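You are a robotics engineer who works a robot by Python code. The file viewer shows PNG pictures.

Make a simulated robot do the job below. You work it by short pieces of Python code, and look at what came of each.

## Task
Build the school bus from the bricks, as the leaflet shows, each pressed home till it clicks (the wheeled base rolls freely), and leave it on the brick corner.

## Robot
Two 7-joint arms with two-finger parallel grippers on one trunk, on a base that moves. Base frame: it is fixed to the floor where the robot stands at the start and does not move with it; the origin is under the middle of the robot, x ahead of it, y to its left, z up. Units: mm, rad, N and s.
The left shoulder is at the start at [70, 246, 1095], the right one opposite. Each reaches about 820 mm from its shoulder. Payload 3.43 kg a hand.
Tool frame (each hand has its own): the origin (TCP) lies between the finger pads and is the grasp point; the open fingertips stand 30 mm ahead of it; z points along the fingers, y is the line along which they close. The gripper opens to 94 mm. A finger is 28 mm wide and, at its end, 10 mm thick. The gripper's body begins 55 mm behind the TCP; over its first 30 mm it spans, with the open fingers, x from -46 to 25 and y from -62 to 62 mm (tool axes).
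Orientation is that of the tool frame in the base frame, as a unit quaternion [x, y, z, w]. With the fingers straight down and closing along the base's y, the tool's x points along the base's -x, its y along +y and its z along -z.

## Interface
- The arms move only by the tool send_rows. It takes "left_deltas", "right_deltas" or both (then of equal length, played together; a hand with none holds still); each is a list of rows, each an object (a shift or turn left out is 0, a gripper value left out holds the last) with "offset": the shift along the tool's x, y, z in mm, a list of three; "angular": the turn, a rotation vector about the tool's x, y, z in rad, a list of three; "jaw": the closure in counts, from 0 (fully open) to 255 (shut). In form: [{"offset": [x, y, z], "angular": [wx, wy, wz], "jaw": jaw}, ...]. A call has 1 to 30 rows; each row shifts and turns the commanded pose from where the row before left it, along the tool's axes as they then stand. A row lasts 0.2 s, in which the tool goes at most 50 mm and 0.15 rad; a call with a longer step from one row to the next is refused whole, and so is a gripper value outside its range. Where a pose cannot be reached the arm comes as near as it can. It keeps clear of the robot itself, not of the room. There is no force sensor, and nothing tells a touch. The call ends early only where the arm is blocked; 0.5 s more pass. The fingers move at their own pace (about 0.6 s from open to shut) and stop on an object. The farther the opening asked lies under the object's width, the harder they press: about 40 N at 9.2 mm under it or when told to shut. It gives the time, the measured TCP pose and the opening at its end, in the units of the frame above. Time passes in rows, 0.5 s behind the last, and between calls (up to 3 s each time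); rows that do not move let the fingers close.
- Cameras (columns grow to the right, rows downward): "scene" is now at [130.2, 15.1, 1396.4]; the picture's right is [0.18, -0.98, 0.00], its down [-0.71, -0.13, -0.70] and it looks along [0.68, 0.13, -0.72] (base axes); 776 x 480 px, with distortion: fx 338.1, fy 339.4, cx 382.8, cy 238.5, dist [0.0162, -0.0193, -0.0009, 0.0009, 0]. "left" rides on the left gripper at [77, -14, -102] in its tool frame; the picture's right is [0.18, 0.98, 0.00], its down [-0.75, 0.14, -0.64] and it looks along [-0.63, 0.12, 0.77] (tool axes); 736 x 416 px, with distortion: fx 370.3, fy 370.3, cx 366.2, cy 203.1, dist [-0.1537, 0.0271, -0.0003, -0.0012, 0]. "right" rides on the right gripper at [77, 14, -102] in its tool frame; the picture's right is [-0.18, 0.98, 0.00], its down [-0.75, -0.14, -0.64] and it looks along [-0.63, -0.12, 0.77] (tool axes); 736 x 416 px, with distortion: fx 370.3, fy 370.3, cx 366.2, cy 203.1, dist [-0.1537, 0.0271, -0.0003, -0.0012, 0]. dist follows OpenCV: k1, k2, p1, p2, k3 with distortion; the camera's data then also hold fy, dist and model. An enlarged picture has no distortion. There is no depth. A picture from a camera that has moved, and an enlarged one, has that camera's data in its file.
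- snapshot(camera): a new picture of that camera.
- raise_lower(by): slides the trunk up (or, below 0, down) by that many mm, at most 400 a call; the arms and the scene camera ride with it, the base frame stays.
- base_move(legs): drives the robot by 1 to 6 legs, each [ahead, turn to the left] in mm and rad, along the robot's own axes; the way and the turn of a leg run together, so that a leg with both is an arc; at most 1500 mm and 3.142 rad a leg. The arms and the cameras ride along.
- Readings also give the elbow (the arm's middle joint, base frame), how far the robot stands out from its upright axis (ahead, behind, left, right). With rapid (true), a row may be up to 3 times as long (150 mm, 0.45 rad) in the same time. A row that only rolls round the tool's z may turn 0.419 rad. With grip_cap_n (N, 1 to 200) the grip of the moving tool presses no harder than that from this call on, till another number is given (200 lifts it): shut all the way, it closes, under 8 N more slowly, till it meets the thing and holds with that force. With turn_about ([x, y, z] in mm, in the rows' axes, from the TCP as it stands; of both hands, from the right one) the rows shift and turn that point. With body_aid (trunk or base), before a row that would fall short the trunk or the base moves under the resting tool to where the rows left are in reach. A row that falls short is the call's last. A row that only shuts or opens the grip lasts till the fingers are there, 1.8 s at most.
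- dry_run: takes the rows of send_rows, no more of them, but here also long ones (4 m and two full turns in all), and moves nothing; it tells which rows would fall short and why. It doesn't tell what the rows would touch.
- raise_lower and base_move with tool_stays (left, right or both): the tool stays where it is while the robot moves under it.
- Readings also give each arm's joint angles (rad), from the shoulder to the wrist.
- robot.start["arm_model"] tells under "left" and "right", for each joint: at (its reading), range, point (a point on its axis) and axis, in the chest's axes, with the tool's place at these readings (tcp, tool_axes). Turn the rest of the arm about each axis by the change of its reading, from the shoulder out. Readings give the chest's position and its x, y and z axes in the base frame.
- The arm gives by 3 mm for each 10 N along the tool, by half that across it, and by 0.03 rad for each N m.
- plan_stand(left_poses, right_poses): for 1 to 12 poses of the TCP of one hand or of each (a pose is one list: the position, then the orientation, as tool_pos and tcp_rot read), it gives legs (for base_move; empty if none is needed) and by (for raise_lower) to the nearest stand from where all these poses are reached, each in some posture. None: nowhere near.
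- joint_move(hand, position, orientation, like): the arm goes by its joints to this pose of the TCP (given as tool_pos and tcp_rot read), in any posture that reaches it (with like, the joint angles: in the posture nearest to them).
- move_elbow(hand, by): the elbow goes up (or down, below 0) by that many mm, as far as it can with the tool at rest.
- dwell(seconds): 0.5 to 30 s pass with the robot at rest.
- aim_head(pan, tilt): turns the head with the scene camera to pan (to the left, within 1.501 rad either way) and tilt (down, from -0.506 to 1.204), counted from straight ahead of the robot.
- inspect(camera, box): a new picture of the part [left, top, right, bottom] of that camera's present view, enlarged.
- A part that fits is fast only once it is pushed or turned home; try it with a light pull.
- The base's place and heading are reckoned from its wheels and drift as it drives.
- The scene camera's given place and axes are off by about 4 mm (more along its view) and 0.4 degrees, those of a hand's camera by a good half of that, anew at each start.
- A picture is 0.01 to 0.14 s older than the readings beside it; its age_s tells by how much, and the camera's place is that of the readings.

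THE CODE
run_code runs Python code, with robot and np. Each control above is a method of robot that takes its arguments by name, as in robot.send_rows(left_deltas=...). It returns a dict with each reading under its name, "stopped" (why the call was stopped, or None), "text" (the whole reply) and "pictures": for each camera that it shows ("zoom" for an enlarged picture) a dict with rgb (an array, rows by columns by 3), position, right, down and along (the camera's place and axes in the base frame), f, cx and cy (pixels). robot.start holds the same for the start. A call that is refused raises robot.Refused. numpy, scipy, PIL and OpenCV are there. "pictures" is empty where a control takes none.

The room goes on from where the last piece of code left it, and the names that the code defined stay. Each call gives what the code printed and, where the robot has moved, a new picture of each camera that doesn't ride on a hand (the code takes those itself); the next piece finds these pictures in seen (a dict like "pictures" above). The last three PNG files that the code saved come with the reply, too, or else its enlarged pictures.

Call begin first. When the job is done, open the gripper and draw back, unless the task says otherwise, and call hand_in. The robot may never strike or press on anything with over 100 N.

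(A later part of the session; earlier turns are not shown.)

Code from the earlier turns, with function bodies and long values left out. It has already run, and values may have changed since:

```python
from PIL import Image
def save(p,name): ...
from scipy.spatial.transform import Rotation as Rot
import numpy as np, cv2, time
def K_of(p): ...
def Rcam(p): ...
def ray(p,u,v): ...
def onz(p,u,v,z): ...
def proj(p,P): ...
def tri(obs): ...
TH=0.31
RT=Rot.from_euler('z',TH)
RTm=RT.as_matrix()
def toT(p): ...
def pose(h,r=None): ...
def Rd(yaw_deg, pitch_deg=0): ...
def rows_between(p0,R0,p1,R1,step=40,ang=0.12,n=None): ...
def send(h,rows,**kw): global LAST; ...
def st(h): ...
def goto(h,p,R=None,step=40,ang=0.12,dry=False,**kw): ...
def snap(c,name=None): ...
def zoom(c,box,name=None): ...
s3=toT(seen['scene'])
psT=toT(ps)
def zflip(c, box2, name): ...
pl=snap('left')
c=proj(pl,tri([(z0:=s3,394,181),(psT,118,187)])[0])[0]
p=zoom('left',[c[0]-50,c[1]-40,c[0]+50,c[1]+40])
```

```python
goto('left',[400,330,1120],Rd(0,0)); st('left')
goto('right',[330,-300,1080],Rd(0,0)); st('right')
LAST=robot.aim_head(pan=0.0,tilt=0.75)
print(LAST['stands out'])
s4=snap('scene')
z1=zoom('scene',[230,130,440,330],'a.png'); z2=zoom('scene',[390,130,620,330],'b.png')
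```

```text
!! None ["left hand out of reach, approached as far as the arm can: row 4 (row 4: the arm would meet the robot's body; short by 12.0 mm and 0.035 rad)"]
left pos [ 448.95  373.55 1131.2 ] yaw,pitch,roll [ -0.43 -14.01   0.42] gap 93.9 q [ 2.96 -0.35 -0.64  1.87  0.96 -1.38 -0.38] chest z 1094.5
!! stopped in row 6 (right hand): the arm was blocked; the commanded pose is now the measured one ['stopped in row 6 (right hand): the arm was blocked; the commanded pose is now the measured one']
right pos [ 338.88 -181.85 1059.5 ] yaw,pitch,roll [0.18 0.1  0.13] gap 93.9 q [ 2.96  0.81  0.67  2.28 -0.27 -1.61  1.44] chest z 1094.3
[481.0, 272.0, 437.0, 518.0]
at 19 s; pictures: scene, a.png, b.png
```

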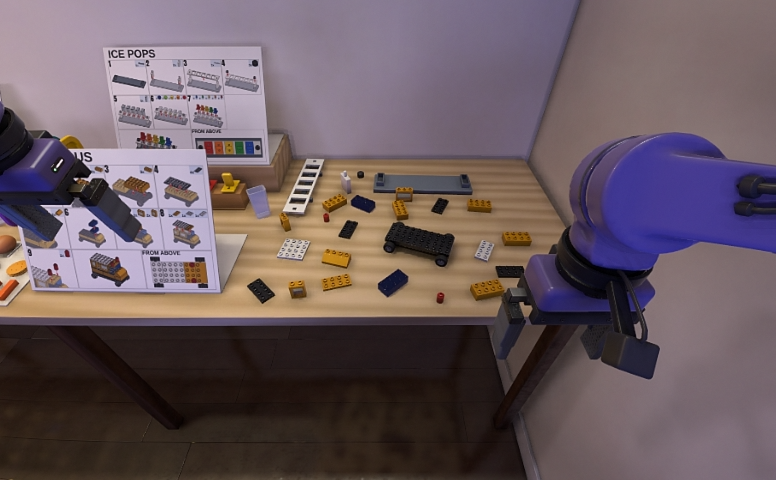

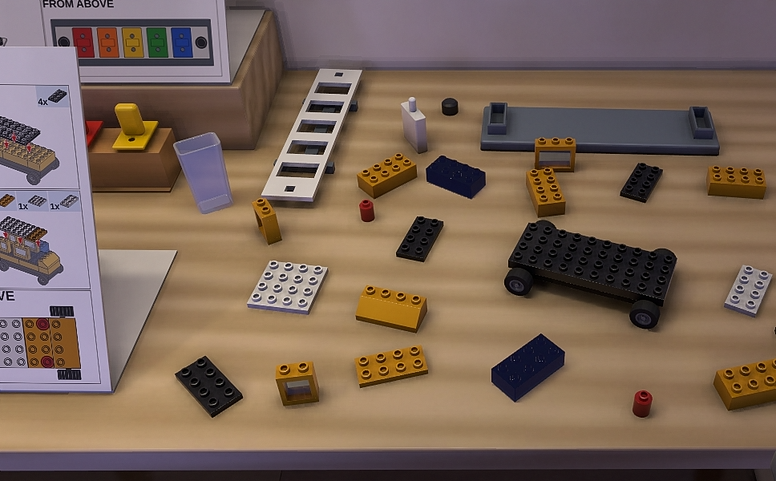

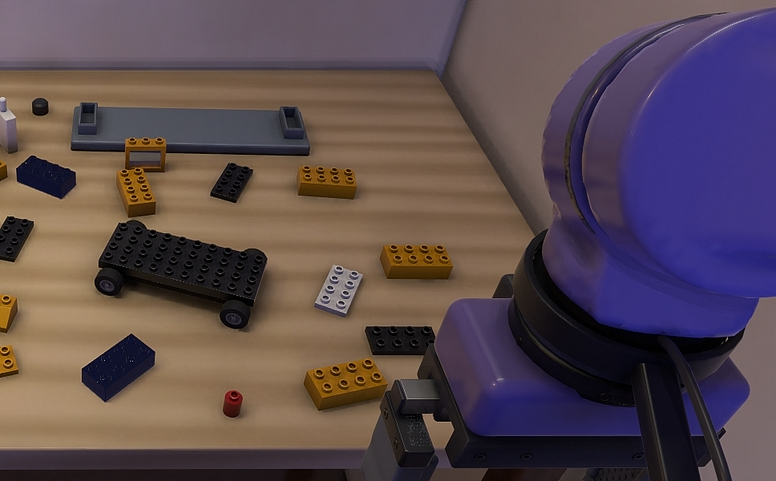

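```python
print(RTm.T@np.array(LAST['right_elbow']))
print('table back right',onz(s4,527,160,800),'floor/wall',onz(s4,526,478,0),onz(s4,491,350,0),'table front',onz(s4,0,317,800),onz(s4,490,318,800),'leg',onz(s4,172,428,0),onz(s4,499,428,0))
print(onz(z2,440,70,800),onz(z2,540,232,800))
goto('right',[380,-60,1080],Rd(0,0),step=20); st('right'); print(RTm.T@np.array(LAST['right_elbow']),LAST['stands out'])
```

```text
[ 128.89 -443.04 1299.7 ]
table back right [1171.64 -488.15  800.  ] floor/wall [ 426.88 -492.01    0.  ] [ 904.82 -480.23    0.  ] table front [528.03 810.22 800.  ] [ 536.59 -218.51  800.  ] leg [576.16 802.43   0.  ] [ 585.42 -437.34    0.  ]
[1178.39 -489.01  800.  ] [ 825.81 -493.5   800.  ]
right pos [ 379.72  -61.89 1080.6 ] yaw,pitch,roll [0.18 0.   0.  ] gap 93.9 q [ 2.64  0.46  1.01  1.96 -0.21 -1.6   1.58] chest z 1095.4
[ 216.26 -353.21 1324.8 ] [480.0, 272.0, 434.0, 423.0]
at 21 s; pictures: scene
```

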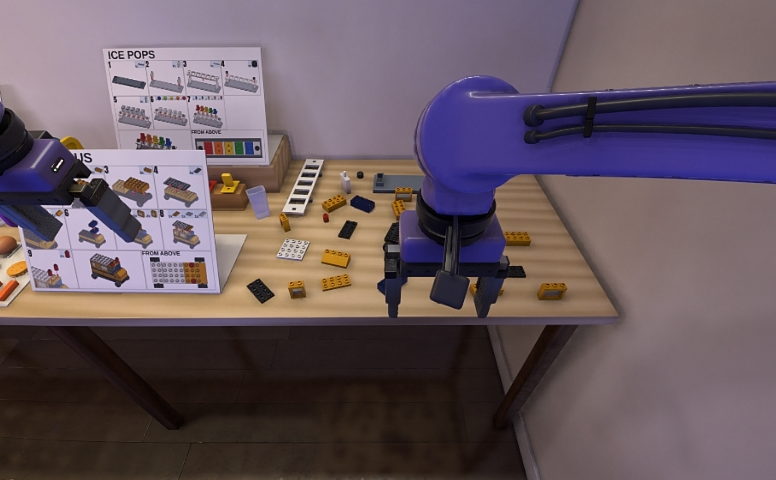

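```python
PX=dict(Y1=(334,203,812),Y2=(401,209,812),Y3=(479,205,812),Y4=(516,238,812),Y5=(487,289,812),K1=(348,229,806),K2=(440,205,806),K3=(260,291,806),K4=(510,271,806),
 U1=(362,203,812),U2=(393,282,812),SL=(336,258,812),YP=(337,282,806),W44=(293,249,806),W24=(484,250,806),V2a=(297,289,820),V2b=(284,222,820),V3a=(404,194,820),V3b=(551,290,820),R1=(326,217,810),R2=(440,297,810),base=(420,241,830),
 popw=(346,190,800),cap=(360,176,800),greyL=(374,192,800),greyR=(472,193,800),rack=(293,212,810),mold=(261,217,800),leafbase=(247,234,800))
for k,(u,v,z) in PX.items(): print(k,onz(s4,u,v,z).round(0))
AM=robot.start['arm_model']
def fk(h,q):
    m=AM[h]; R=np.eye(3); t=np.zeros(3); pts=[]; axs=[]
    for i in range(7):
        p=np.array(m['point'][i]); a=np.array(m['axis'][i]); a=a/np.linalg.norm(a)
        pts.append(R@p+t); axs.append(R@a)
        Ri=Rot.from_rotvec(a*(q[i]-m['at'][i])).as_matrix()
        t=t+R@(p-Ri@p); R=R@Ri
    return R@np.array(m['tcp'])+t, R@np.array(m['tool_axes']).T, np.array(pts), np.array(axs)
def chest(r=None):
    r=r or LAST
    return RTm.T@np.array(r['chest position']), RTm.T@np.array(r['chest axes']).T
for h in ('left','right'):
    c,C=chest(); p,R,pts,_=fk(h,LAST[h+'_joint angles']); print(c+C@p,pose(h)[0]); print(c+pts@C.T)
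print(robot.plan_stand(left_poses=[list(RTm@np.array([950,100,830]))+list((RT*Rd(0)).as_quat())]))
```

```text
Y1 [910. 145. 812.]
Y2 [884. -45. 812.]
Y3 [ 903. -268.  812.]
Y4 [ 767. -334.  812.]
Y5 [ 603. -224.  812.]
K1 [805.  97. 806.]
K2 [ 910. -159.  806.]
K3 [599. 275. 806.]
K4 [ 661. -292.  806.]
U1 [911.  65. 812.]
U2 [621. -19. 812.]
SL [694. 117. 812.]
YP [625. 108. 806.]
W44 [730. 228. 806.]
W24 [ 729. -246.  806.]
V2a [594. 190. 820.]
V2b [816. 267. 820.]
V3a [944. -56. 820.]
V3b [ 595. -358.  820.]
R1 [850. 161. 810.]
R2 [ 582. -119.  810.]
base [735. -86. 830.]
popw [991. 119. 800.]
cap [1069.   80.  800.]
greyL [981.  33. 800.]
greyR [ 978. -264.  800.]
rack [871. 255. 810.]
mold [860. 344. 800.]
leafbase [790. 362. 800.]
[ 448.45  373.42 1132.77] [ 448.84  372.85 1132.  ]
[[  69.14  176.75 1095.54]
 [  68.98  245.95 1095.55]
 [  84.1   216.22 1175.78]
 [ 143.99  163.76 1364.45]
 [ 234.98  227.38 1367.41]
 [ 402.5   372.87 1317.13]
 [ 415.81  373.03 1263.76]]
[ 378.84  -62.73 1081.32] [ 379.72  -61.89 1080.6 ]
[[  69.97 -177.35 1095.46]
 [  70.14 -246.55 1095.45]
 [ 107.86 -284.72 1163.73]
 [ 215.11 -351.22 1325.11]
 [ 280.38 -261.34 1323.11]
 [ 378.64  -62.81 1271.32]
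 [ 378.67  -62.8  1216.32]]
{'stopped': None, 'text': 'legs: [[450.0, 0.0]]\nby: 0.0', 'legs': [[450.0, 0.0]], 'by': 0.0, 'pictures': {}}
at 21 s; pictures: scene
```

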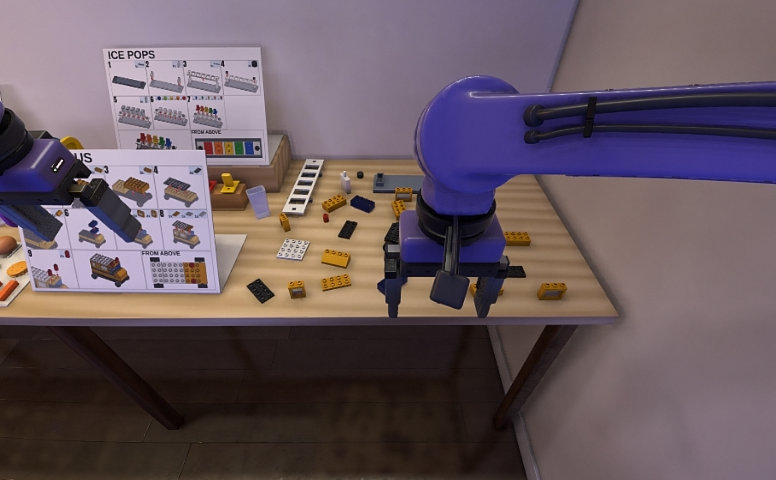

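```python
m=AM['right']; c,C=chest(); p,R,pts,axs=fk('right',LAST['right_joint angles']); print(axs[6], R[:,2])
rows=[{'angular':[0,0,-np.pi/10]} for i in range(10)]
print(robot.dry_run(right_deltas=rows)['text'])
send('right',rows); st('right'); print(LAST['stands out'])
pr=snap('right'); Image.fromarray(pr['rgb'][::-1,::-1]).resize((1104,624),Image.LANCZOS).save('a.png')
```

```text
[ 0.  0. -1.] [ 0.  0. -1.]
every row is in reach
right pos [ 379.25  -62.05 1080.3 ] yaw,pitch,roll [-179.82    0.05   -0.34] gap 93.9 q [ 1.88  0.58  1.78  1.96 -0.36 -2.27 -0.87] chest z 1096.8
[482.0, 272.0, 434.0, 447.0]
at 23 s; pictures: scene, a.png
```

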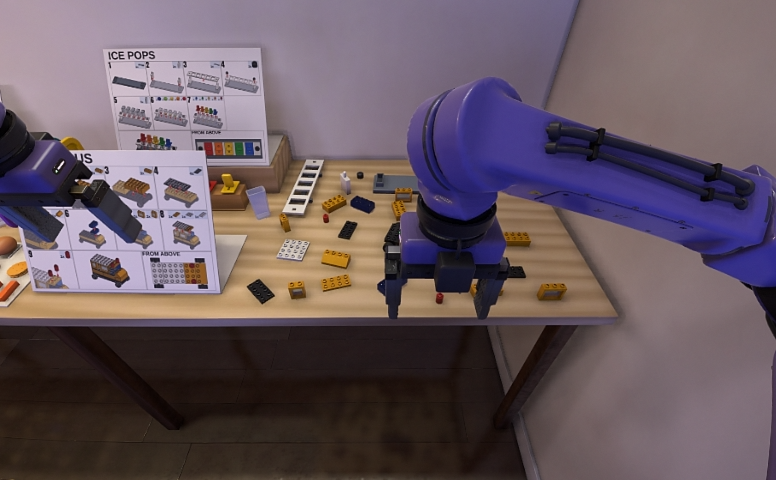

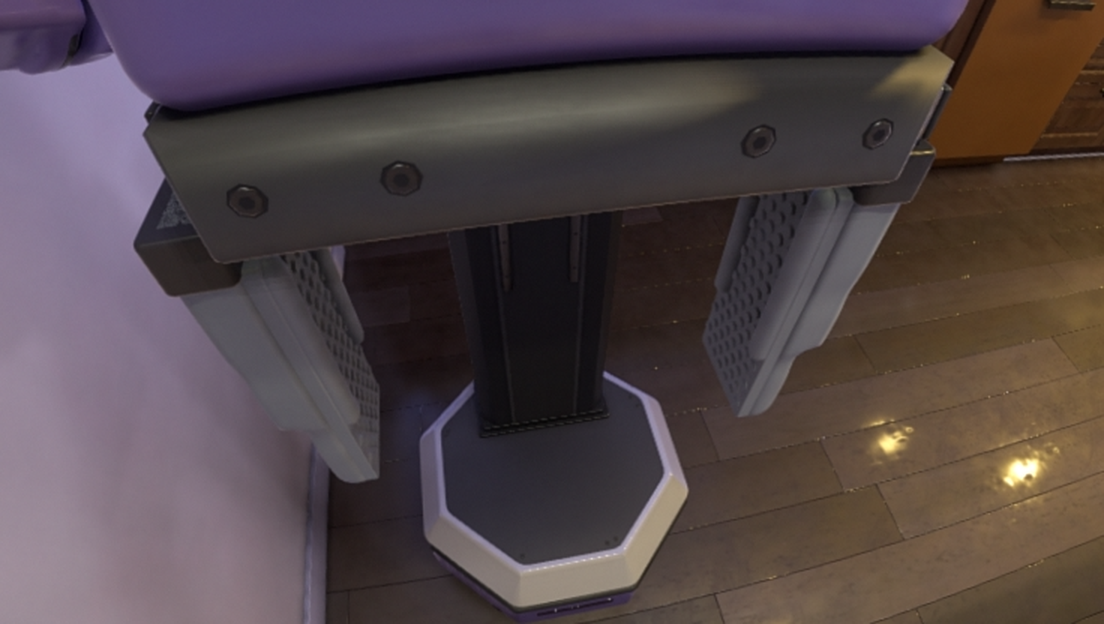

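```python
from scipy.optimize import least_squares
def ik(h,pc,Rc,q0,w0=0.0):
    m=AM[h]; lo,hi=np.array(m['range']).T; q=np.clip(np.array(q0,float),lo+.02,hi-.02)
    for it in range(60):
        p,R,pts,axs=fk(h,q)
        e=np.r_[(pc-p)/300,Rot.from_matrix(Rc@R.T).as_rotvec()]
        if np.linalg.norm(e)<1e-4: return q,True
        J=np.vstack([np.cross(axs,p-pts).T/300,axs.T])
        dq=J.T@np.linalg.solve(J@J.T+1e-3*np.eye(6),e); s=np.abs(dq).max()
        if s>0.4: dq*=0.4/s
        q=np.clip(q+dq,lo,hi)
    return q,False
lo,hi=np.array(AM['right']['range']).T
rng=np.random.default_rng(0)
seeds=[[2.0,0.5,1.0,1.9,-0.2,-1.6,1.0],[1.5,0.6,1.3,1.5,0,-1.6,0],[2.4,0.3,0.7,1.5,0,-1.2,0],[1.2,0.9,1.5,1.5,0.0,-1.9,0],[1.9,0.0,0.6,0.8,0.3,-1.6,0]]
parts={k:onz(s4,*v) for k,v in PX.items() if k[0].isupper() or k=='base'}
for (bx,by,bz) in [(320,170,1095),(350,170,1150),(350,200,1095),(380,200,1200)]:
    out=[]
    for k,P in parts.items():
        best=(-1,None)
        for s in seeds:
            q,ok=ik('right',np.array([P[0]-bx,P[1]-by,832-bz]),Rd(0).as_matrix(),s)
            if ok:
                mg=min((q-lo)[:6].min(),(hi-q)[:6].min())
                if mg>best[0]: best=(mg,q)
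        out.append(f'{k}:{best[0]:.2f}')
    print(bx,by,bz,' '.join(out))
```

```text
320 170 1095 Y1:0.51 Y2:1.02 Y3:1.14 Y4:0.84 Y5:0.06 K1:0.81 K2:1.21 K3:0.32 K4:0.37 U1:0.75 U2:-1.00 SL:0.43 YP:0.20 W44:0.49 W24:0.50 V2a:0.33 V2b:0.29 V3a:0.94 V3b:0.38 R1:0.59 R2:-1.00 base:0.37
350 170 1150 Y1:0.55 Y2:0.93 Y3:1.23 Y4:0.78 Y5:0.05 K1:0.74 K2:1.10 K3:0.29 K4:0.35 U1:0.79 U2:-1.00 SL:0.39 YP:0.19 W44:0.47 W24:0.46 V2a:0.33 V2b:0.29 V3a:1.00 V3b:0.38 R1:0.61 R2:-1.00 base:0.32
350 200 1095 Y1:0.68 Y2:0.87 Y3:1.18 Y4:0.81 Y5:0.04 K1:0.63 K2:1.07 K3:0.40 K4:0.36 U1:0.91 U2:-1.00 SL:0.27 YP:0.05 W44:0.61 W24:0.46 V2a:0.18 V2b:0.42 V3a:1.11 V3b:0.38 R1:0.74 R2:-1.00 base:0.27
380 200 1200 Y1:0.66 Y2:0.87 Y3:1.22 Y4:0.84 Y5:0.15 K1:0.66 K2:1.06 K3:0.39 K4:0.43 U1:0.89 U2:-1.00 SL:0.33 YP:0.15 W44:0.57 W24:0.50 V2a:0.28 V2b:0.38 V3a:1.11 V3b:0.49 R1:0.70 R2:-1.00 base:0.32
at 23 s; pictures: none, as the robot has not moved
```

```python
for (bx,by,bz) in [(240,150,1095),(260,150,1095),(280,150,1095),(280,150,1200),(260,150,1170)]:
    out=[]
    for k,P in parts.items():
        best=(-1,None)
        for s in seeds:
            q,ok=ik('right',np.array([P[0]-bx,P[1]-by,832-bz]),Rd(0).as_matrix(),s)
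            if ok:
                mg=min((q-lo)[:6].min(),(hi-q)[:6].min())
                if mg>best[0]: best=(mg,q)
        out.append(f'{k}:{best[0]:.2f}')
        if k in('base','V2b','R2'): out.append(str(best[1]))
    print(bx,by,bz,' '.join(out))
```

```text
240 150 1095 Y1:-1.00 Y2:0.80 Y3:0.41 Y4:1.13 Y5:0.27 K1:0.66 K2:0.65 K3:0.27 K4:0.59 U1:0.25 U2:0.28 SL:0.76 YP:0.49 W44:0.36 W24:0.78 V2a:0.57 V2b:-1.00 None V3a:-1.00 V3b:0.53 R1:0.32 R2:0.11 [ 2.45  1.23  0.38  2.41 -1.26 -1.36  1.41] base:0.70 [ 2.08  0.76  0.72  1.82 -0.95 -1.22  1.16]
260 150 1095 Y1:-1.00 Y2:0.88 Y3:0.71 Y4:1.04 Y5:0.21 K1:0.70 K2:0.86 K3:0.27 K4:0.52 U1:0.48 U2:0.21 SL:0.68 YP:0.42 W44:0.38 W24:0.70 V2a:0.54 V2b:0.07 [ 1.61 -0.33  1.11  0.64 -0.69 -1.58  1.38] V3a:0.46 V3b:0.48 R1:0.39 R2:0.04 [ 2.69  0.09 -0.07  2.48 -0.16 -0.25  0.18] base:0.61 [ 2.11  0.8   0.7   1.9  -1.   -1.22  1.21]
280 150 1095 Y1:0.29 Y2:0.94 Y3:0.90 Y4:0.95 Y5:0.14 K1:0.74 K2:1.03 K3:0.27 K4:0.45 U1:0.57 U2:0.14 SL:0.61 YP:0.36 W44:0.40 W24:0.62 V2a:0.49 V2b:0.13 [ 1.66 -0.27  1.1   0.83 -0.72 -1.52  1.46] V3a:0.73 V3b:0.42 R1:0.45 R2:-1.00 None base:0.53 [ 2.16  0.83  0.66  1.99 -1.03 -1.2   1.24]
280 150 1200 Y1:-1.00 Y2:0.85 Y3:0.68 Y4:1.09 Y5:0.30 K1:0.66 K2:0.83 K3:0.23 K4:0.59 U1:0.45 U2:0.30 SL:0.74 YP:0.50 W44:0.33 W24:0.75 V2a:0.53 V2b:0.02 [ 1.39 -0.38  1.04  0.55 -0.86 -1.41  1.32] V3a:0.42 V3b:0.56 R1:0.36 R2:0.15 [ 2.11  1.07  0.3   2.37 -1.74 -1.    1.56] base:0.66 [ 1.91  0.69  0.6   1.85 -1.23 -0.92  1.22]
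260 150 1170 Y1:-1.00 Y2:0.82 Y3:0.52 Y4:1.13 Y5:0.30 K1:0.65 K2:0.72 K3:0.24 K4:0.61 U1:0.37 U2:0.30 SL:0.75 YP:0.51 W44:0.33 W24:0.78 V2a:0.54 V2b:-1.00 None V3a:-1.00 V3b:0.56 R1:0.33 R2:0.15 [ 2.21  1.11  0.33  2.37 -1.57 -1.09  1.48] base:0.70 [ 1.96  0.71  0.64  1.82 -1.13 -1.01  1.18]
at 23 s; pictures: none, as the robot has not moved
```

```python
def jmove(h,p,R,like=None):
    global LAST
    kw={} if like is None else {'like':[float(x) for x in like]}
    LAST=robot.joint_move(hand=h,position=[float(x) for x in RTm@np.array(p,float)],orientation=[float(x) for x in (RT*R).as_quat()],**kw)
    if LAST['stopped']: print('!!',LAST['stopped'])
    return LAST
LAST=robot.raise_lower(by=100)
q,ok=ik('left',np.array([400,330,90.]),Rd(0).as_matrix(),[2.4,0.7,0.7,1.8,0,-2,0.8]); print(q,ok)
q,ok=ik('left',np.array([400,330,90.]),Rd(0).as_matrix(),[2.4,0.7,-0.7,1.8,0,-2,0.8]); print(q,ok)
print(AM['left']['range'])
goto('left',[450,400,1270],Rd(0),dry=True)
st('left');st('right')
```

```text
[ 2.97  1.    0.7   1.78 -0.   -2.37  1.46] True
[ 2.97 -0.4  -0.62  1.78  1.02 -1.86 -0.06] False
[[-1.15192, 2.96706], [-0.40143, 2.56563], [-2.56563, 2.56563], [0.03491, 2.51327], [-2.86234, 2.86234], [-2.86234, 2.86234], [-3.00197, 3.00197]]
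every row is in reach
left pos [ 448.63  373.86 1232.6 ] yaw,pitch,roll [ -0.41 -13.88   0.32] gap 93.9 q [ 2.96 -0.35 -0.64  1.87  0.96 -1.38 -0.38] chest z 1195.1
right pos [ 378.44  -62.95 1179.9 ] yaw,pitch,roll [-179.93    0.05   -0.34] gap 93.9 q [ 1.87  0.58  1.78  1.96 -0.36 -2.28 -0.86] chest z 1195.1
at 25 s; pictures: scene
```

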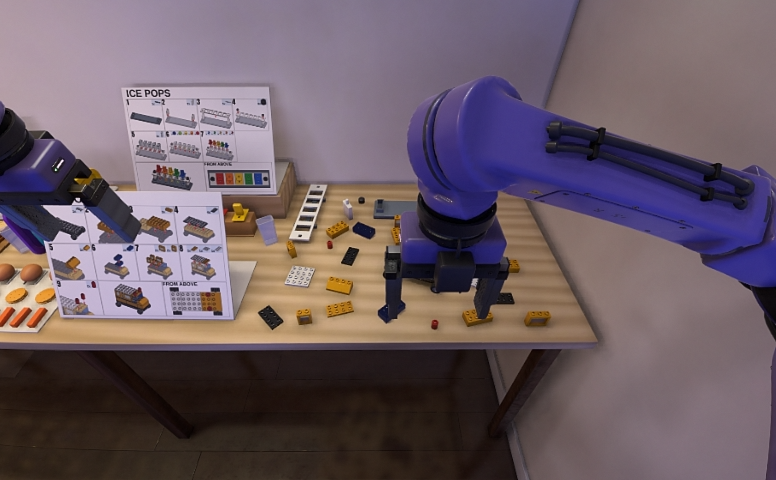

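```python
q,ok=ik('left',np.array([440,300,110.]),Rd(0,20).as_matrix(),[2.3,0.7,1.0,1.8,0,-2,0.8]); print(q,ok,fk('left',q)[2][3])
jmove('left',[440,300,1305],Rd(0,20),like=q); st('left'); print(LAST['stands out'])
x,y,hd=LAST['robot x, y, heading']
a=np.arctan2(190,280)
LAST=robot.base_move(legs=[[0,float(a+TH-hd)],[338,0],[0,float(-a)]])
print(LAST['stopped'],LAST['robot x, y, heading'],chest()[0]); st('left'); st('right')
LAST=robot.aim_head(pan=-0.45,tilt=1.0)
```

```text
[ 2.9   1.05  0.89  1.85 -0.42 -2.03  1.34] True [128.16 485.04 155.84]
left pos [ 440.42  300.68 1305.  ] yaw,pitch,roll [ -0.01 -20.05   0.02] gap 93.9 q [ 2.88  1.05  0.91  1.85 -0.42 -2.03  1.34] chest z 1195.4
[483.0, 272.0, 563.0, 447.0]
None [204.6, 273.9, 0.31] [ 278.89  200.27 1196.1 ]
left pos [ 720.77  497.01 1305.4 ] yaw,pitch,roll [ -0.44 -20.14  -0.16] gap 93.9 q [ 2.88  1.05  0.9   1.85 -0.42 -2.02  1.34] chest z 1196.1
right pos [ 658.38  136.67 1179.6 ] yaw,pitch,roll [179.96   0.15  -0.21] gap 93.9 q [ 1.88  0.58  1.78  1.96 -0.36 -2.27 -0.86] chest z 1196.1
at 35 s; pictures: scene
```

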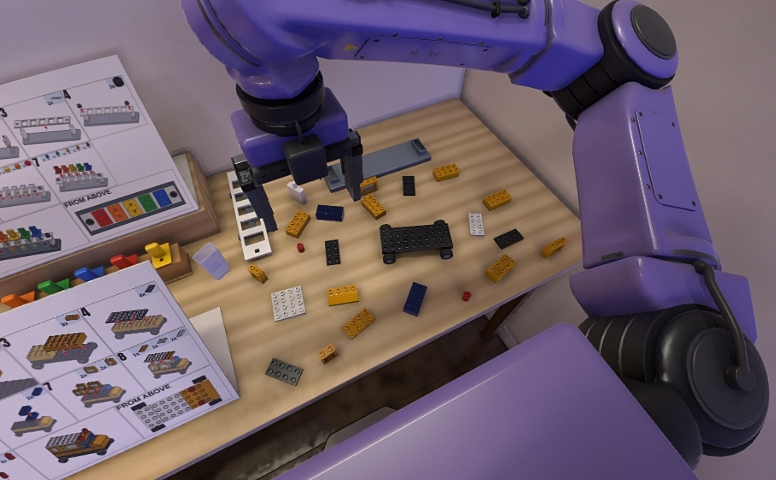

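```python
s5=toT(seen['scene'])
print(onz(s5,415,237,830), onz(s5,466,297,810), onz(s5,284,372,806))
LAST=robot.raise_lower(by=-50)
p0,R0=pose('right')
goto('right',[700,20,1050],Rd(90)); st('right'); print(LAST['stands out'])
goto('right',[735,-86,960],Rd(0)); st('right'); print(LAST['stands out'])
def big(p,name,s=2):
    im=Image.fromarray(p['rgb'][::-1,::-1]); im.resize((int(im.width*s),int(im.height*s)),Image.LANCZOS).save(name)
pr=snap('right'); big(pr,'a.png')
```

```text
[741.33 -81.84 830.  ] [ 572.13 -114.23  810.  ] [595.22 278.65 806.  ]
right pos [ 698.4    19.37 1051.3 ] yaw,pitch,roll [89.8  -0.07 -0.09] gap 93.9 q [ 1.99  0.96  1.4   2.09 -0.64 -1.96  0.18] chest z 1147.3
[482.0, 272.0, 563.0, 534.0]
right pos [735.54 -83.99 958.3 ] yaw,pitch,roll [ 0.18  0.13 -0.1 ] gap 93.9 q [ 2.02  1.15  1.08  2.   -0.91 -1.72  1.32] chest z 1143.4
[511.0, 272.0, 561.0, 574.0]
at 43 s; pictures: scene, a.png
```

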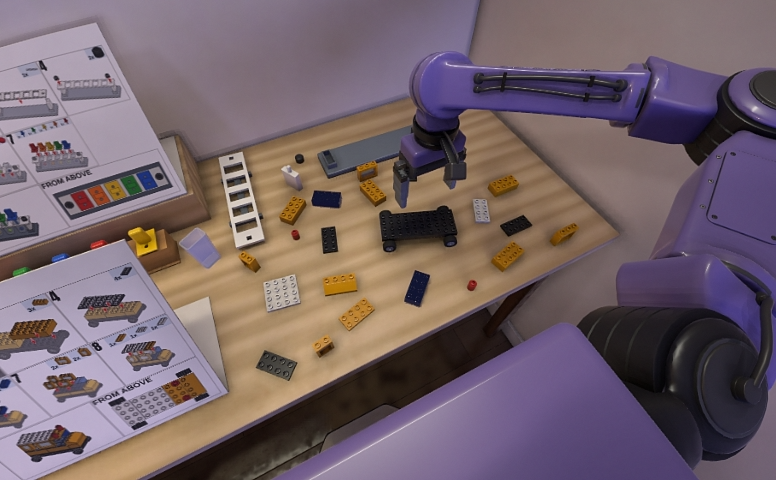

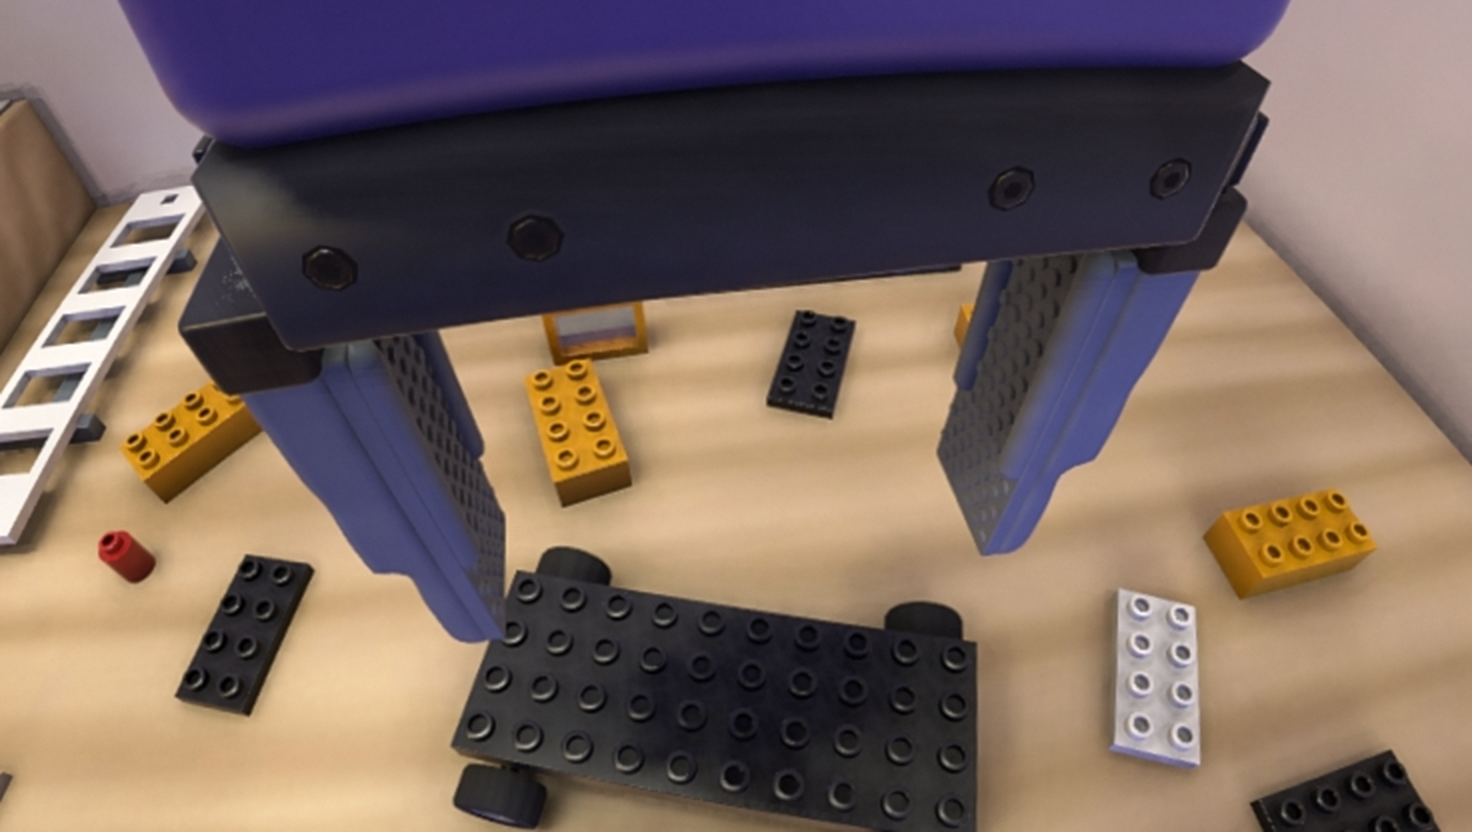

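```python
def zat(c,p,P,half,name=None,s=1.5):
    u,v=proj(p,P)[0]; H,W=p['rgb'].shape[:2]
    hw=half; hh=half*H/W
    box=[max(0,u-hw),max(0,v-hh),min(W,u+hw),min(H,v+hh)]
    z=zoom(c,np.round(box))
    if name: big(z,name,s)
    return z
zA=zat('right',pr,onz(pr,736-578/2,416-425/2,812),62,'a.png')
zB=zat('right',pr,onz(pr,736-1158/2,416-675/2,806),90,'b.png')
zC=zat('right',pr,onz(pr,736-560/2,416-690/2,830),90,'c.png')
print({k:v for k,v in zA.items() if k!='rgb'},zA['rgb'].shape)
print({k:v for k,v in pr.items() if k!='rgb'})
print(LAST['text'])
```

```text
{'position': array([ 657.67,  -70.07, 1060.6 ]), 'right': array([ 0.18,  0.98, -0.  ]), 'down': array([ 0.75, -0.14,  0.64]), 'along': array([ 0.63, -0.12, -0.77]), 'f': 2114.5, 'cx': -104.4, 'cy': 205.5, 'age_s': 0.021} (416, 736, 3)
{'position': array([ 657.67,  -70.07, 1060.6 ]), 'right': array([ 0.18,  0.98, -0.  ]), 'down': array([ 0.75, -0.14,  0.64]), 'along': array([ 0.63, -0.12, -0.77]), 'f': 370.3, 'cx': 366.2, 'cy': 203.1, 'fy': 370.3, 'dist': array([-0.15,  0.03, -0.  , -0.  ,  0.  ]), 'model': 'radial', 'age_s': 0.021}
time_s: 43.0
left_tool_pos: [535.5, 692.7, 1254.0]
left_tcp_rot: [-0.149, 0.973, 0.026, 0.173]
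left_finger_gap: 93.9
left_joint angles: [2.89, 1.038, 0.897, 1.847, -0.415, -2.026, 1.337]
left_elbow: [180.6, 774.6, 1299.1]
right_tool_pos: [726.1, 144.4, 958.3]
right_tcp_rot: [-0.156, 0.988, -0.001, -0.001]
right_finger_gap: 93.9
right_joint angles: [2.019, 1.15, 1.084, 2.0, -0.911, -1.723, 1.321]
right_elbow: [553.2, -140.3, 1191.6]
right joints allow a turn about the tool's z of: [1.745, -4.363]
trunk travel left (down, up): [-726.0, 114.0]
robot x, y, heading: [204.6, 273.9, 0.31]
stands out: [511.0, 272.0, 561.0, 574.0]
chest position: [205.4, 273.7, 1143.4]
chest axes: [[0.9526, 0.3043, -0.0001], [-0.3043, 0.9526, 0.0002], [0.0002, -0.0001, 1.0]]
head pan, tilt: [-0.449, 1.0]
at 43 s; pictures: a.png, b.png, c.png
```

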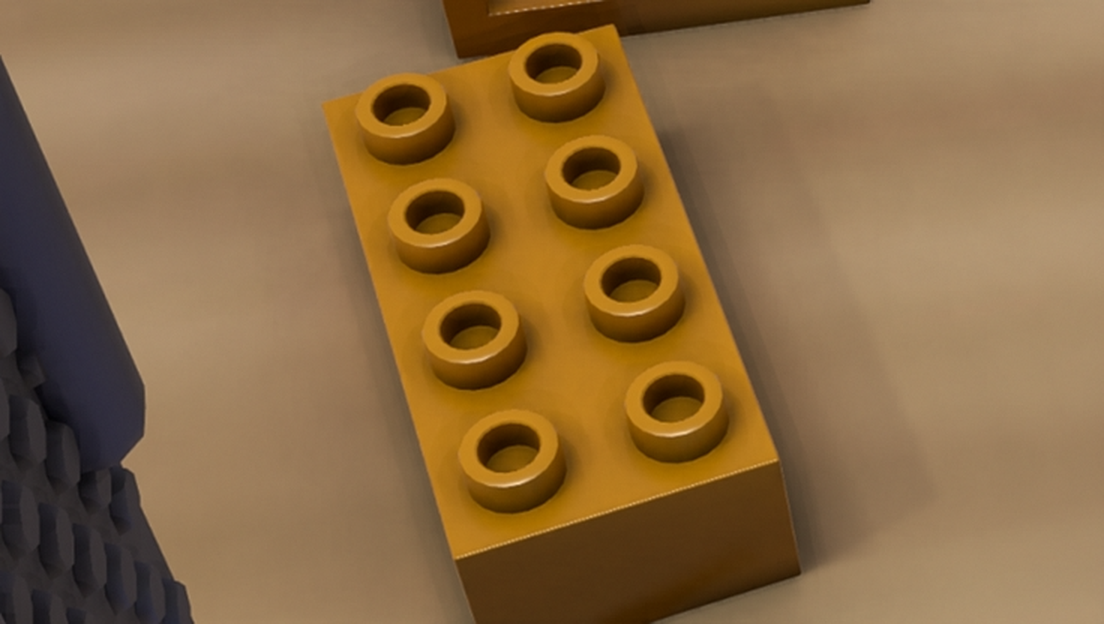

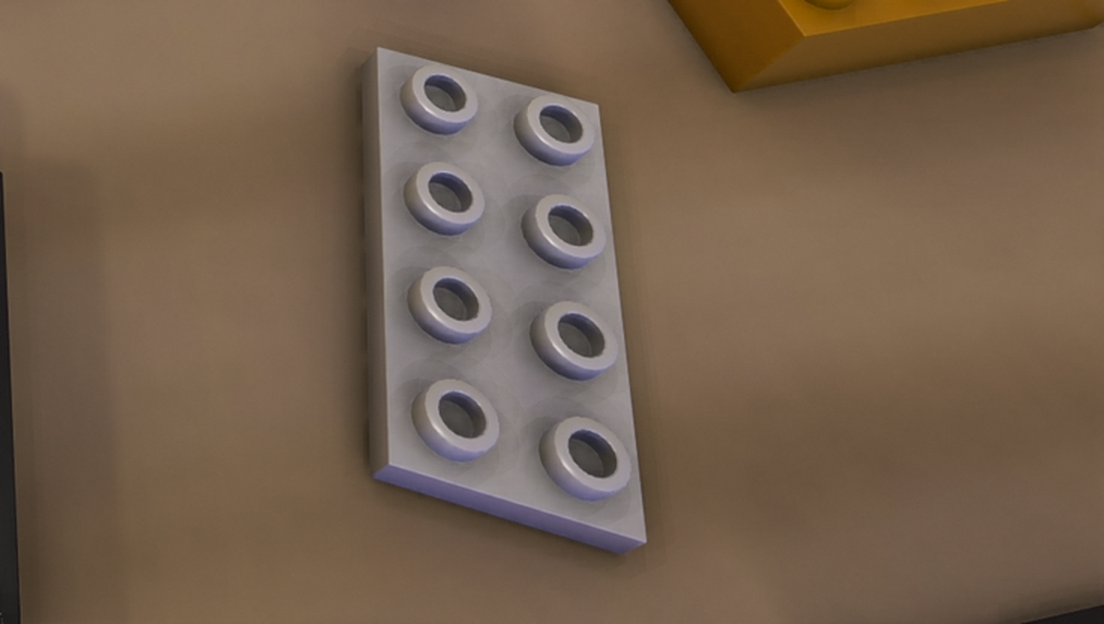

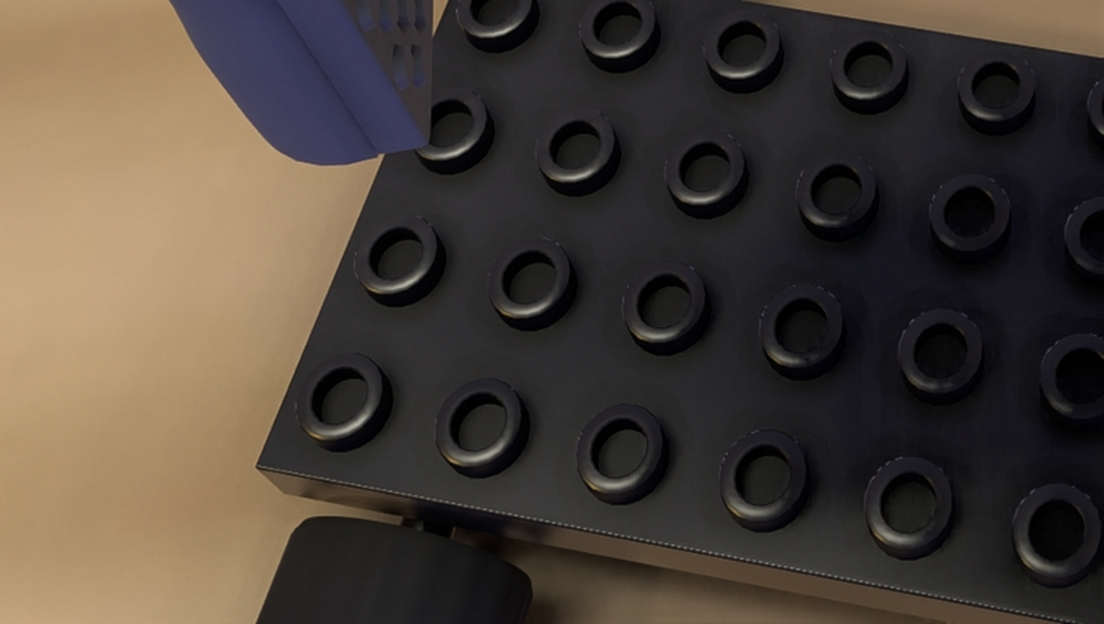

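```python
from scipy import ndimage as ndi
from scipy.signal import fftconvolve
def uf(u,v,s=1.5): return 735.5-(u+0.5)/s, 415.5-(v+0.5)/s
pts=[(401,104),(554,63),(435,209),(591,167),(472,324),(631,277),(510,443),(674,394)]
S=np.array([onz(zA,*uf(*q),823.7) for q in pts]); print(S, np.linalg.norm(S[0]-S[6])/3, np.linalg.norm(S[6]-S[7]))
Cn=np.array([onz(zA,*uf(*q),819.2) for q in [(323,103),(613,24),(454,557),(778,459)]]); print(Cn,Cn.mean(0),S.mean(0), onz(zA,*uf(800,573),800))
print('ri',np.linalg.norm(onz(zA,*uf(479,443),823.7)-onz(zA,*uf(541,443),823.7))/2,'ro',np.linalg.norm(onz(zA,*uf(459,446),823.7)-onz(zA,*uf(563,446),823.7))/2)
def fproj(p,P):
    c=(np.asarray(P,float)-p['position'])@Rcam(p); x=c[...,0]/c[...,2]; y=c[...,1]/c[...,2]
    if 'dist' in p:
        k1,k2,p1,p2,k3=p['dist']; r2=x*x+y*y; f=1+k1*r2+k2*r2*r2+k3*r2**3
        x,y=x*f+2*p1*x*y+p2*(r2+2*x*x), y*f+p1*(r2+2*y*y)+2*p2*x*y
    return np.stack([p['f']*x+p['cx'],p.get('fy',p['f'])*y+p['cy']],-1)
def Rz(d): return Rot.from_euler('z',d,degrees=True).as_matrix()
def rect(p,t,R,hx,hy,res):
    xs=np.arange(-hx,hx+1e-6,res); ys=np.arange(-hy,hy+1e-6,res)
    X,Y=np.meshgrid(xs,ys); P=np.asarray(t)+X[...,None]*R[:,0]+Y[...,None]*R[:,1]
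    uv=fproj(p,P).astype(np.float32); H,W=p['rgb'].shape[:2]
    im=cv2.remap(p['rgb'],uv[...,0],uv[...,1],cv2.INTER_CUBIC,borderMode=cv2.BORDER_REPLICATE)
    ok=(uv[...,0]>=0)&(uv[...,0]<=W-1)&(uv[...,1]>=0)&(uv[...,1]<=H-1)
    return im,ok,xs,ys
RI=2.85; PITCH=16.0
def ringscore(im,ok,res,ri=None,sig=0.2):
    ri=ri or RI
    g=np.log(im.astype(float).mean(2)+12); s=max(sig/res,0.7)
    gx=ndi.gaussian_filter(g,s,order=(0,1))/res; gy=ndi.gaussian_filter(g,s,order=(1,0))/res
    m=np.hypot(gx,gy); w=ndi.binary_erosion(ok,iterations=2)/(m+0.15); gx*=w; gy*=w
    n=int((ri+1)/res); Y,X=np.mgrid[-n:n+1,-n:n+1]*res; r=np.hypot(X,Y)+1e-9
    k=np.exp(-0.5*((r-ri)/0.15)**2); k/=k.sum()
    return fftconvolve(gx,(k*X/r)[::-1,::-1],'same')+fftconvolve(gy,(k*Y/r)[::-1,::-1],'same')
def grid(nx,ny):
    return np.array([[(i-(nx-1)/2)*PITCH,(j-(ny-1)/2)*PITCH,0] for i in range(nx) for j in range(ny)])
def findstuds(p,G,t,R,sxy=6,syaw=8,res=0.15,thr=0.3,loc=0.9):
    # G: stud centres (part frame, plane z=0 = stud tops); returns t,R, list of (index,uv,score)
    ext=np.abs(G).max(0); pad=sxy+6+np.hypot(*ext[:2])*np.radians(syaw)
    im,ok,xs,ys=rect(p,t,R,ext[0]+pad,ext[1]+pad,res); Sx=ringscore(im,ok,res)
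    Sd=ndi.gaussian_filter(ndi.maximum_filter(Sx,5),1.5); n=int(sxy/res); best=(-1e9,)
    da=max(0.25,np.degrees(0.3/max(np.hypot(*ext[:2]),5)))
    for a in (np.arange(-syaw,syaw+1e-6,da) if syaw>0 else [0]):
        g=G@Rz(a).T; acc=0
        for q in g:
            i=int(round((q[1]-ys[0])/res)); j=int(round((q[0]-xs[0])/res)); acc=acc+Sd[i-n:i+n+1,j-n:j+n+1]
        i,j=np.unravel_index(acc.argmax(),acc.shape)
        if acc[i,j]>best[0]: best=(acc[i,j],a,(j-n)*res,(i-n)*res)
    _,a,dx,dy=best; g=G@Rz(a).T+[dx,dy,0]; out=[]; m=int(loc/res)
    for k,q in enumerate(g):
        i=int(round((q[1]-ys[0])/res)); j=int(round((q[0]-xs[0])/res)); w=Sx[i-m:i+m+1,j-m:j+m+1]
        a_,b_=np.unravel_index(w.argmax(),w.shape)
        if w.max()<thr or a_ in(0,2*m) or b_ in (0,2*m): continue
        i+=a_-m; j+=b_-m
        oi=0.5*(Sx[i-1,j]-Sx[i+1,j])/(Sx[i-1,j]-2*Sx[i,j]+Sx[i+1,j]); oj=0.5*(Sx[i,j-1]-Sx[i,j+1])/(Sx[i,j-1]-2*Sx[i,j]+Sx[i,j+1])
        P=np.asarray(t)+R@np.array([xs[0]+(j+oj)*res,ys[0]+(i+oi)*res,0]); out.append((k,fproj(p,P),Sx[i,j],P))
    return np.asarray(t)+R@[dx,dy,0],R@Rz(a),out
def yawof(R): return np.degrees(np.arctan2(R[1,0],R[0,0]))
for z,G,t,a in [(zA,grid(4,2),S.mean(0),np.degrees(np.arctan2(*(S[0]-S[6])[[1,0]]))),(zB,grid(4,2),onz(zB,*uf(510,260),811),-10)]:
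    t1,R1,o=findstuds(z,G,t,Rz(a),syaw=15); print(t1,yawof(R1)); 
    for k,uv,s,P in o: print(k,uv,round(s,2),R1.T@(P-t1))
```

```text
[[896.08 -25.48 823.7 ]
 [899.2  -41.22 823.7 ]
 [880.77 -28.64 823.7 ]
 [883.7  -44.26 823.7 ]
 [864.96 -31.87 823.7 ]
 [868.22 -47.39 823.7 ]
 [849.58 -35.   823.7 ]
 [852.71 -50.55 823.7 ]] 15.82111019977769 15.870075370305122
[[902.23 -16.6  819.2 ]
 [908.55 -47.15 819.2 ]
 [840.64 -28.74 819.2 ]
 [846.66 -59.41 819.2 ]] [874.52 -37.98 819.2 ] [874.4  -38.05 823.7 ] [846.94 -59.48 800.  ]
ri 2.9135590137403122 ro 4.8835443854642495
[874.08 -37.96 823.7 ] 11.508279560447104
0 [286.4  149.73] 0.86 [-23.89  -7.87   0.  ]
1 [396.41 116.63] 0.86 [-23.88   8.09   0.  ]
2 [314.67 228.68] 0.86 [-7.93 -7.96  0.  ]
3 [421.75 197.67] 0.86 [-7.91  8.01  0.  ]
4 [341.36 303.  ] 0.87 [ 8.04 -8.03  0.  ]
5 [445.5  273.78] 0.87 [8.05 7.94 0.  ]
6 [366.49 372.96] 0.87 [24.  -8.1  0. ]
7 [467.93 345.39] 0.87 [24.    7.87  0.  ]
[ 721.46 -240.29  811.  ] -25.0
2 [348.11 191.76] 0.85 [-8.29 -7.45  0.  ]
3 [431.59 215.63] 0.86 [-7.42  8.55  0.  ]
4 [355.19 264.85] 0.85 [ 7.71 -8.37  0.  ]
5 [435.37 286.92] 0.85 [8.58 7.62 0.  ]
at 43 s; pictures: none, as the robot has not moved
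```

```python
RI=2.9
def rawsnap(c): return toT(robot.snapshot(camera=c)['pictures'][c])
def boxof(p,P,margin=8):
    uv=fproj(p,P); H,W=p['rgb'].shape[:2]
    l,t=uv.min(0)-margin; r_,b=uv.max(0)+margin
    l,t,r_,b=max(l,0),max(t,0),min(r_,W),min(b,H)
    w=max(r_-l,(b-t)*W/H,W/6); h=w*H/W; cx=(l+r_)/2; cy=(t+b)/2
    cx=np.clip(cx,w/2,W-w/2); cy=np.clip(cy,h/2,H-h/2)
    return [int(round(x)) for x in (cx-w/2,cy-h/2,cx+w/2,cy+h/2)]
GB=grid(4,10)
a=onz(pr,*uf(480,726,2),835); b=onz(pr,*uf(953,657,2),835); c=onz(pr,*uf(528,588,2),835)
print(a,b,c,np.linalg.norm(b-c)/9)
tb=(a+b)/2; yb=np.degrees(np.arctan2(*(c-a)[[1,0]])); print(tb,yb)
z=zoom('right',boxof(pr,tb+GB@Rz(yb).T,15))
t1,R1,o=findstuds(z,GB,tb,Rz(yb),res=0.2,loc=1.5); print(t1,yawof(R1),len(o))
def pnp(p,G,o,t,R,dof='xyzYPR'):
    idx=[k for k,*_ in o]; uv=np.array([q[1] for q in o]); sel=['xyzRPY'.index(ch) for ch in dof]
    def mk(x):
        v=np.zeros(6); v[sel]=x; return t+v[:3], Rot.from_rotvec(v[3:]/50).as_matrix()@R
    sc=np.linalg.norm(t-p['position'])/p['f']
    def f(x):
        t_,R_=mk(x); return ((fproj(p,t_+G[idx]@R_.T)-uv)*sc).ravel()
    s=least_squares(f,np.zeros(len(sel)),loss='soft_l1',f_scale=0.08); t_,R_=mk(s.x)
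    return t_,R_,np.sqrt(np.mean(s.fun**2))
def ypr(R): return Rot.from_matrix(R).as_euler('ZYX',degrees=True)
t2,R2,e=pnp(z,GB,o,t1,R1); print(t2,ypr(R2),e)
```

```text
[738.87  -5.47 835.  ] [ 734.61 -155.55  835.  ] [784.51 -21.66 835.  ] 15.875850174876184
[736.74 -80.51 835.  ] -19.535799570743087
[737.63 -80.4  835.  ] -20.285799570743084 40
[737.44 -80.33 835.49] [-20.37  -0.43  -0.26] 0.05396012816387583
at 43 s; pictures: 069_zoom.png
```

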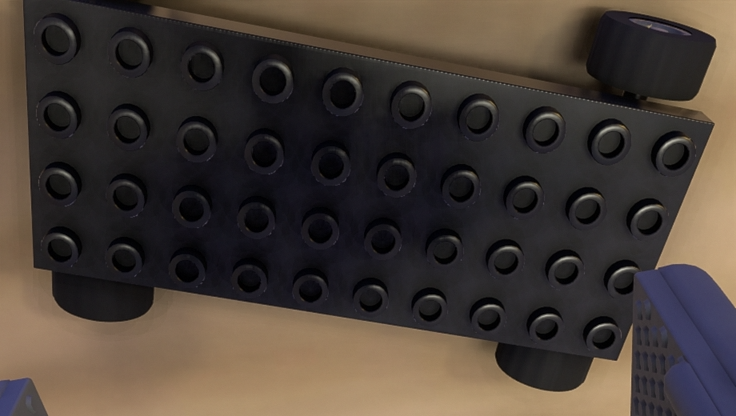

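```python
TB,RB=t2.copy(),Rz(yawof(R2))
CAL=[]
def calview():
    p=rawsnap('right'); z=zoom('right',boxof(p,TB+GB@RB.T,15))
    t1,R1,o=findstuds(z,GB,TB,RB,sxy=6,syaw=2,res=0.2,loc=1.8)
    t2,R2,e=pnp(z,GB,o,t1,R1); tp,Rp=pose('right')
    CAL.append((z,o,tp,Rp)); print(len(o),t2,ypr(R2),round(e,3),'tcp',tp,np.array(LAST['right_joint angles']),LAST['chest position'][2])
calview()
for yaw,pit,off,zz in [(-20,0,10,900),(-60,0,10,930),(-100,0,10,930),(-20,15,10,930),(-20,-15,10,930),(25,0,10,930),(70,0,10,930),(70,0,5,890),(115,0,10,930),(160,0,10,930)]:
    P=TB+Rz(yaw)@[off-pit*0.8,0,0]; P[2]=zz
    goto('right',P,Rd(yaw,pit)); calview()
big(CAL[-1][0],'a.png',1)
```

```text
40 [737.44 -80.32 835.5 ] [-20.37  -0.41  -0.26] 0.051 tcp [735.54 -83.99 958.3 ] [ 2.02  1.15  1.08  2.   -0.91 -1.72  1.32] 1143.4
37 [737.82 -81.65 836.6 ] [-20.28  -0.19  -0.3 ] 0.052 tcp [747.87 -86.47 901.6 ] [ 1.87  1.11  1.07  1.94 -1.08 -1.55  1.6 ] 1147.7
34 [737.93 -81.86 836.36] [-20.39   0.26  -0.4 ] 0.07 tcp [743.84 -87.9  931.1 ] [ 2.    1.11  0.99  1.97 -0.99 -1.59  2.3 ] 1148.8
28 [736.71 -80.49 836.  ] [-20.42   0.46  -0.05] 0.033 tcp [734.31 -89.79 929.9 ] [ 2.11  1.12  0.89  2.   -0.98 -1.55  2.98] 1144.9
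37 [737.22 -80.21 836.4 ] [-20.37   0.17  -0.18] 0.033 tcp [736.52 -80.94 929.1 ] [ 2.03  1.19  0.97  2.19 -1.36 -1.51  1.8 ] 1145.5
28 [737.12 -80.9  836.02] [-20.25  -0.03  -0.29] 0.038 tcp [757.58 -86.32 930.5 ] [ 1.94  0.97  1.    1.69 -0.64 -1.74  1.48] 1146.2
35 [738.09 -79.91 835.93] [-20.37  -0.48   0.  ] 0.084 tcp [746.35 -75.79 928.8 ] [ 1.9   1.1   1.12  1.96 -1.   -1.65  0.87] 1143.2
26 [737.78 -77.88 836.67] [-20.25  -0.25   0.33] 0.072 tcp [740.52 -71.72 931.8 ] [ 1.84  1.12  1.2   1.98 -0.99 -1.69  0.12] 1143.2
32 [738.28 -79.01 836.39] [-20.29  -0.32   0.31] 0.085 tcp [739.64 -75.11 888.5 ] [ 1.76  1.12  1.18  1.97 -1.11 -1.59  0.09] 1141.4
30 [736.61 -79.5  836.03] [-20.41  -0.03   0.19] 0.165 tcp [733.72 -71.96 930.6 ] [ 1.77  1.15  1.28  2.01 -1.01 -1.73 -0.63] 1142.8
40 [736.41 -79.36 836.2 ] [-20.3    0.19   0.17] 0.091 tcp [727.33 -76.84 928.8 ] [ 1.77  1.18  1.31  2.04 -1.   -1.76 -1.41] 1136.5
at 61 s; pictures: scene, a.png
```

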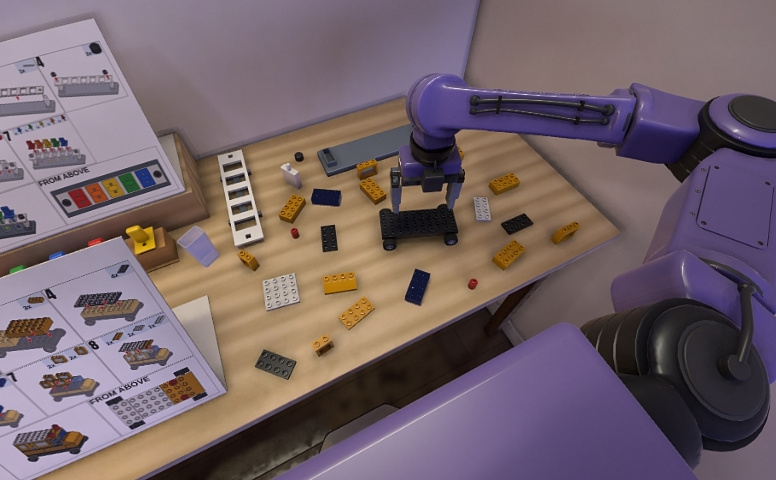

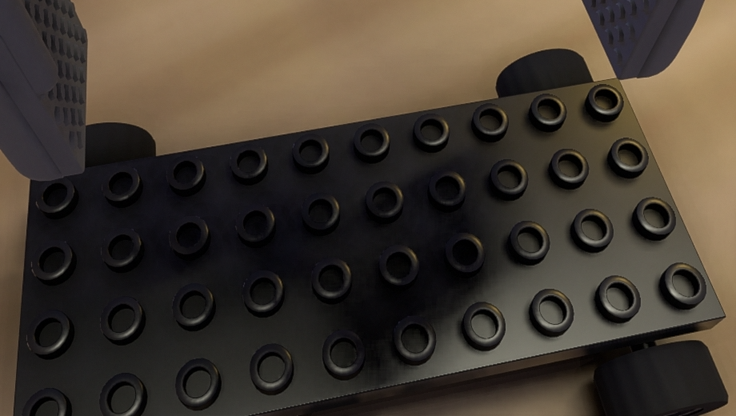

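```python
def corr(p,x):
    q=dict(p); Rc=Rcam(p); U,_,Vt=np.linalg.svd(Rc); Rc=U@Vt
    q['position']=p['position']+Rc@x[:3]; Rn=Rc@Rot.from_rotvec(x[3:6]).as_matrix()
    q['right'],q['down'],q['along']=Rn.T; return q
meas=[]
for z,o,tp,Rp in CAL:
    t,R,e=pnp(z,GB,o,TB,RB); Rc=Rcam(z); meas.append((Rc.T@(t-z['position']),Rc.T@R))
def f(x):
    r=[]
    for (z,*_),(tc,Rc_) in zip(CAL,meas):
        q=corr(z,x); t=q['position']+Rcam(q)@tc; R=Rcam(q)@Rc_
        r+=list((t-x[6:9])/0.5)+list(np.degrees(Rot.from_matrix(R@Rz(x[9]).T).as_rotvec())/0.1)
    return np.array(r+list(x[:3]/2.4)+list(np.degrees(x[3:6])/0.25))
s=least_squares(f,np.r_[np.zeros(6),TB,-20.3],loss='soft_l1'); XC=s.x[:6]
print(s.x[:3],np.degrees(s.x[3:6]),s.x[6:]); print(s.fun[:-6].reshape(-1,6)*[.5,.5,.5,.1,.1,.1]); print(np.sqrt(np.diag(np.linalg.inv(s.jac.T@s.jac)))*[1,1,1,57,57,57,1,1,1,1])
# nominal mount
M_t=np.array([Rp.inv().apply(z['position']-tp) for z,o,tp,Rp in CAL]); M_R=Rot.from_matrix([Rp.inv().as_matrix()@Rcam(z) for z,o,tp,Rp in CAL])
print(M_t.mean(0),M_t.std(0)); MR=M_R.mean().as_matrix(); MT=M_t.mean(0); print(MR)
```

```text
[-0.8  -0.39  0.07] [0.21 0.26 0.07] [737.02 -79.98 835.64 -20.23]
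[[-0.59  0.19 -0.72 -0.11 -0.13 -0.04]
 [ 0.08 -1.18  0.41 -0.03 -0.02  0.05]
 [ 0.77 -0.89  0.13 -0.01  0.22 -0.05]
 [ 0.2   0.35 -0.18  0.22  0.14 -0.08]
 [-0.39  0.32  0.02  0.18  0.29  0.04]
 [-0.75 -0.18  0.02  0.06  0.12  0.01]
 [ 0.07  0.   -0.26  0.02 -0.18 -0.04]
 [ 0.08  1.35  0.47  0.16 -0.02  0.08]
 [ 0.83  0.28  0.16  0.13 -0.09  0.05]
 [-0.35 -0.51 -0.18 -0.1   0.1  -0.07]
 [ 0.13 -0.03 -0.   -0.1   0.07  0.04]]
[0.39 1.07 1.25 0.05 0.16 0.2  0.21 0.22 1.62 0.25]
[  77.23   14.33 -101.83] [0.96 0.71 0.55]
[[-0.18 -0.75 -0.63]
 [ 0.98 -0.14 -0.12]
 [-0.   -0.64  0.77]]
at 61 s; pictures: none, as the robot has not moved
```

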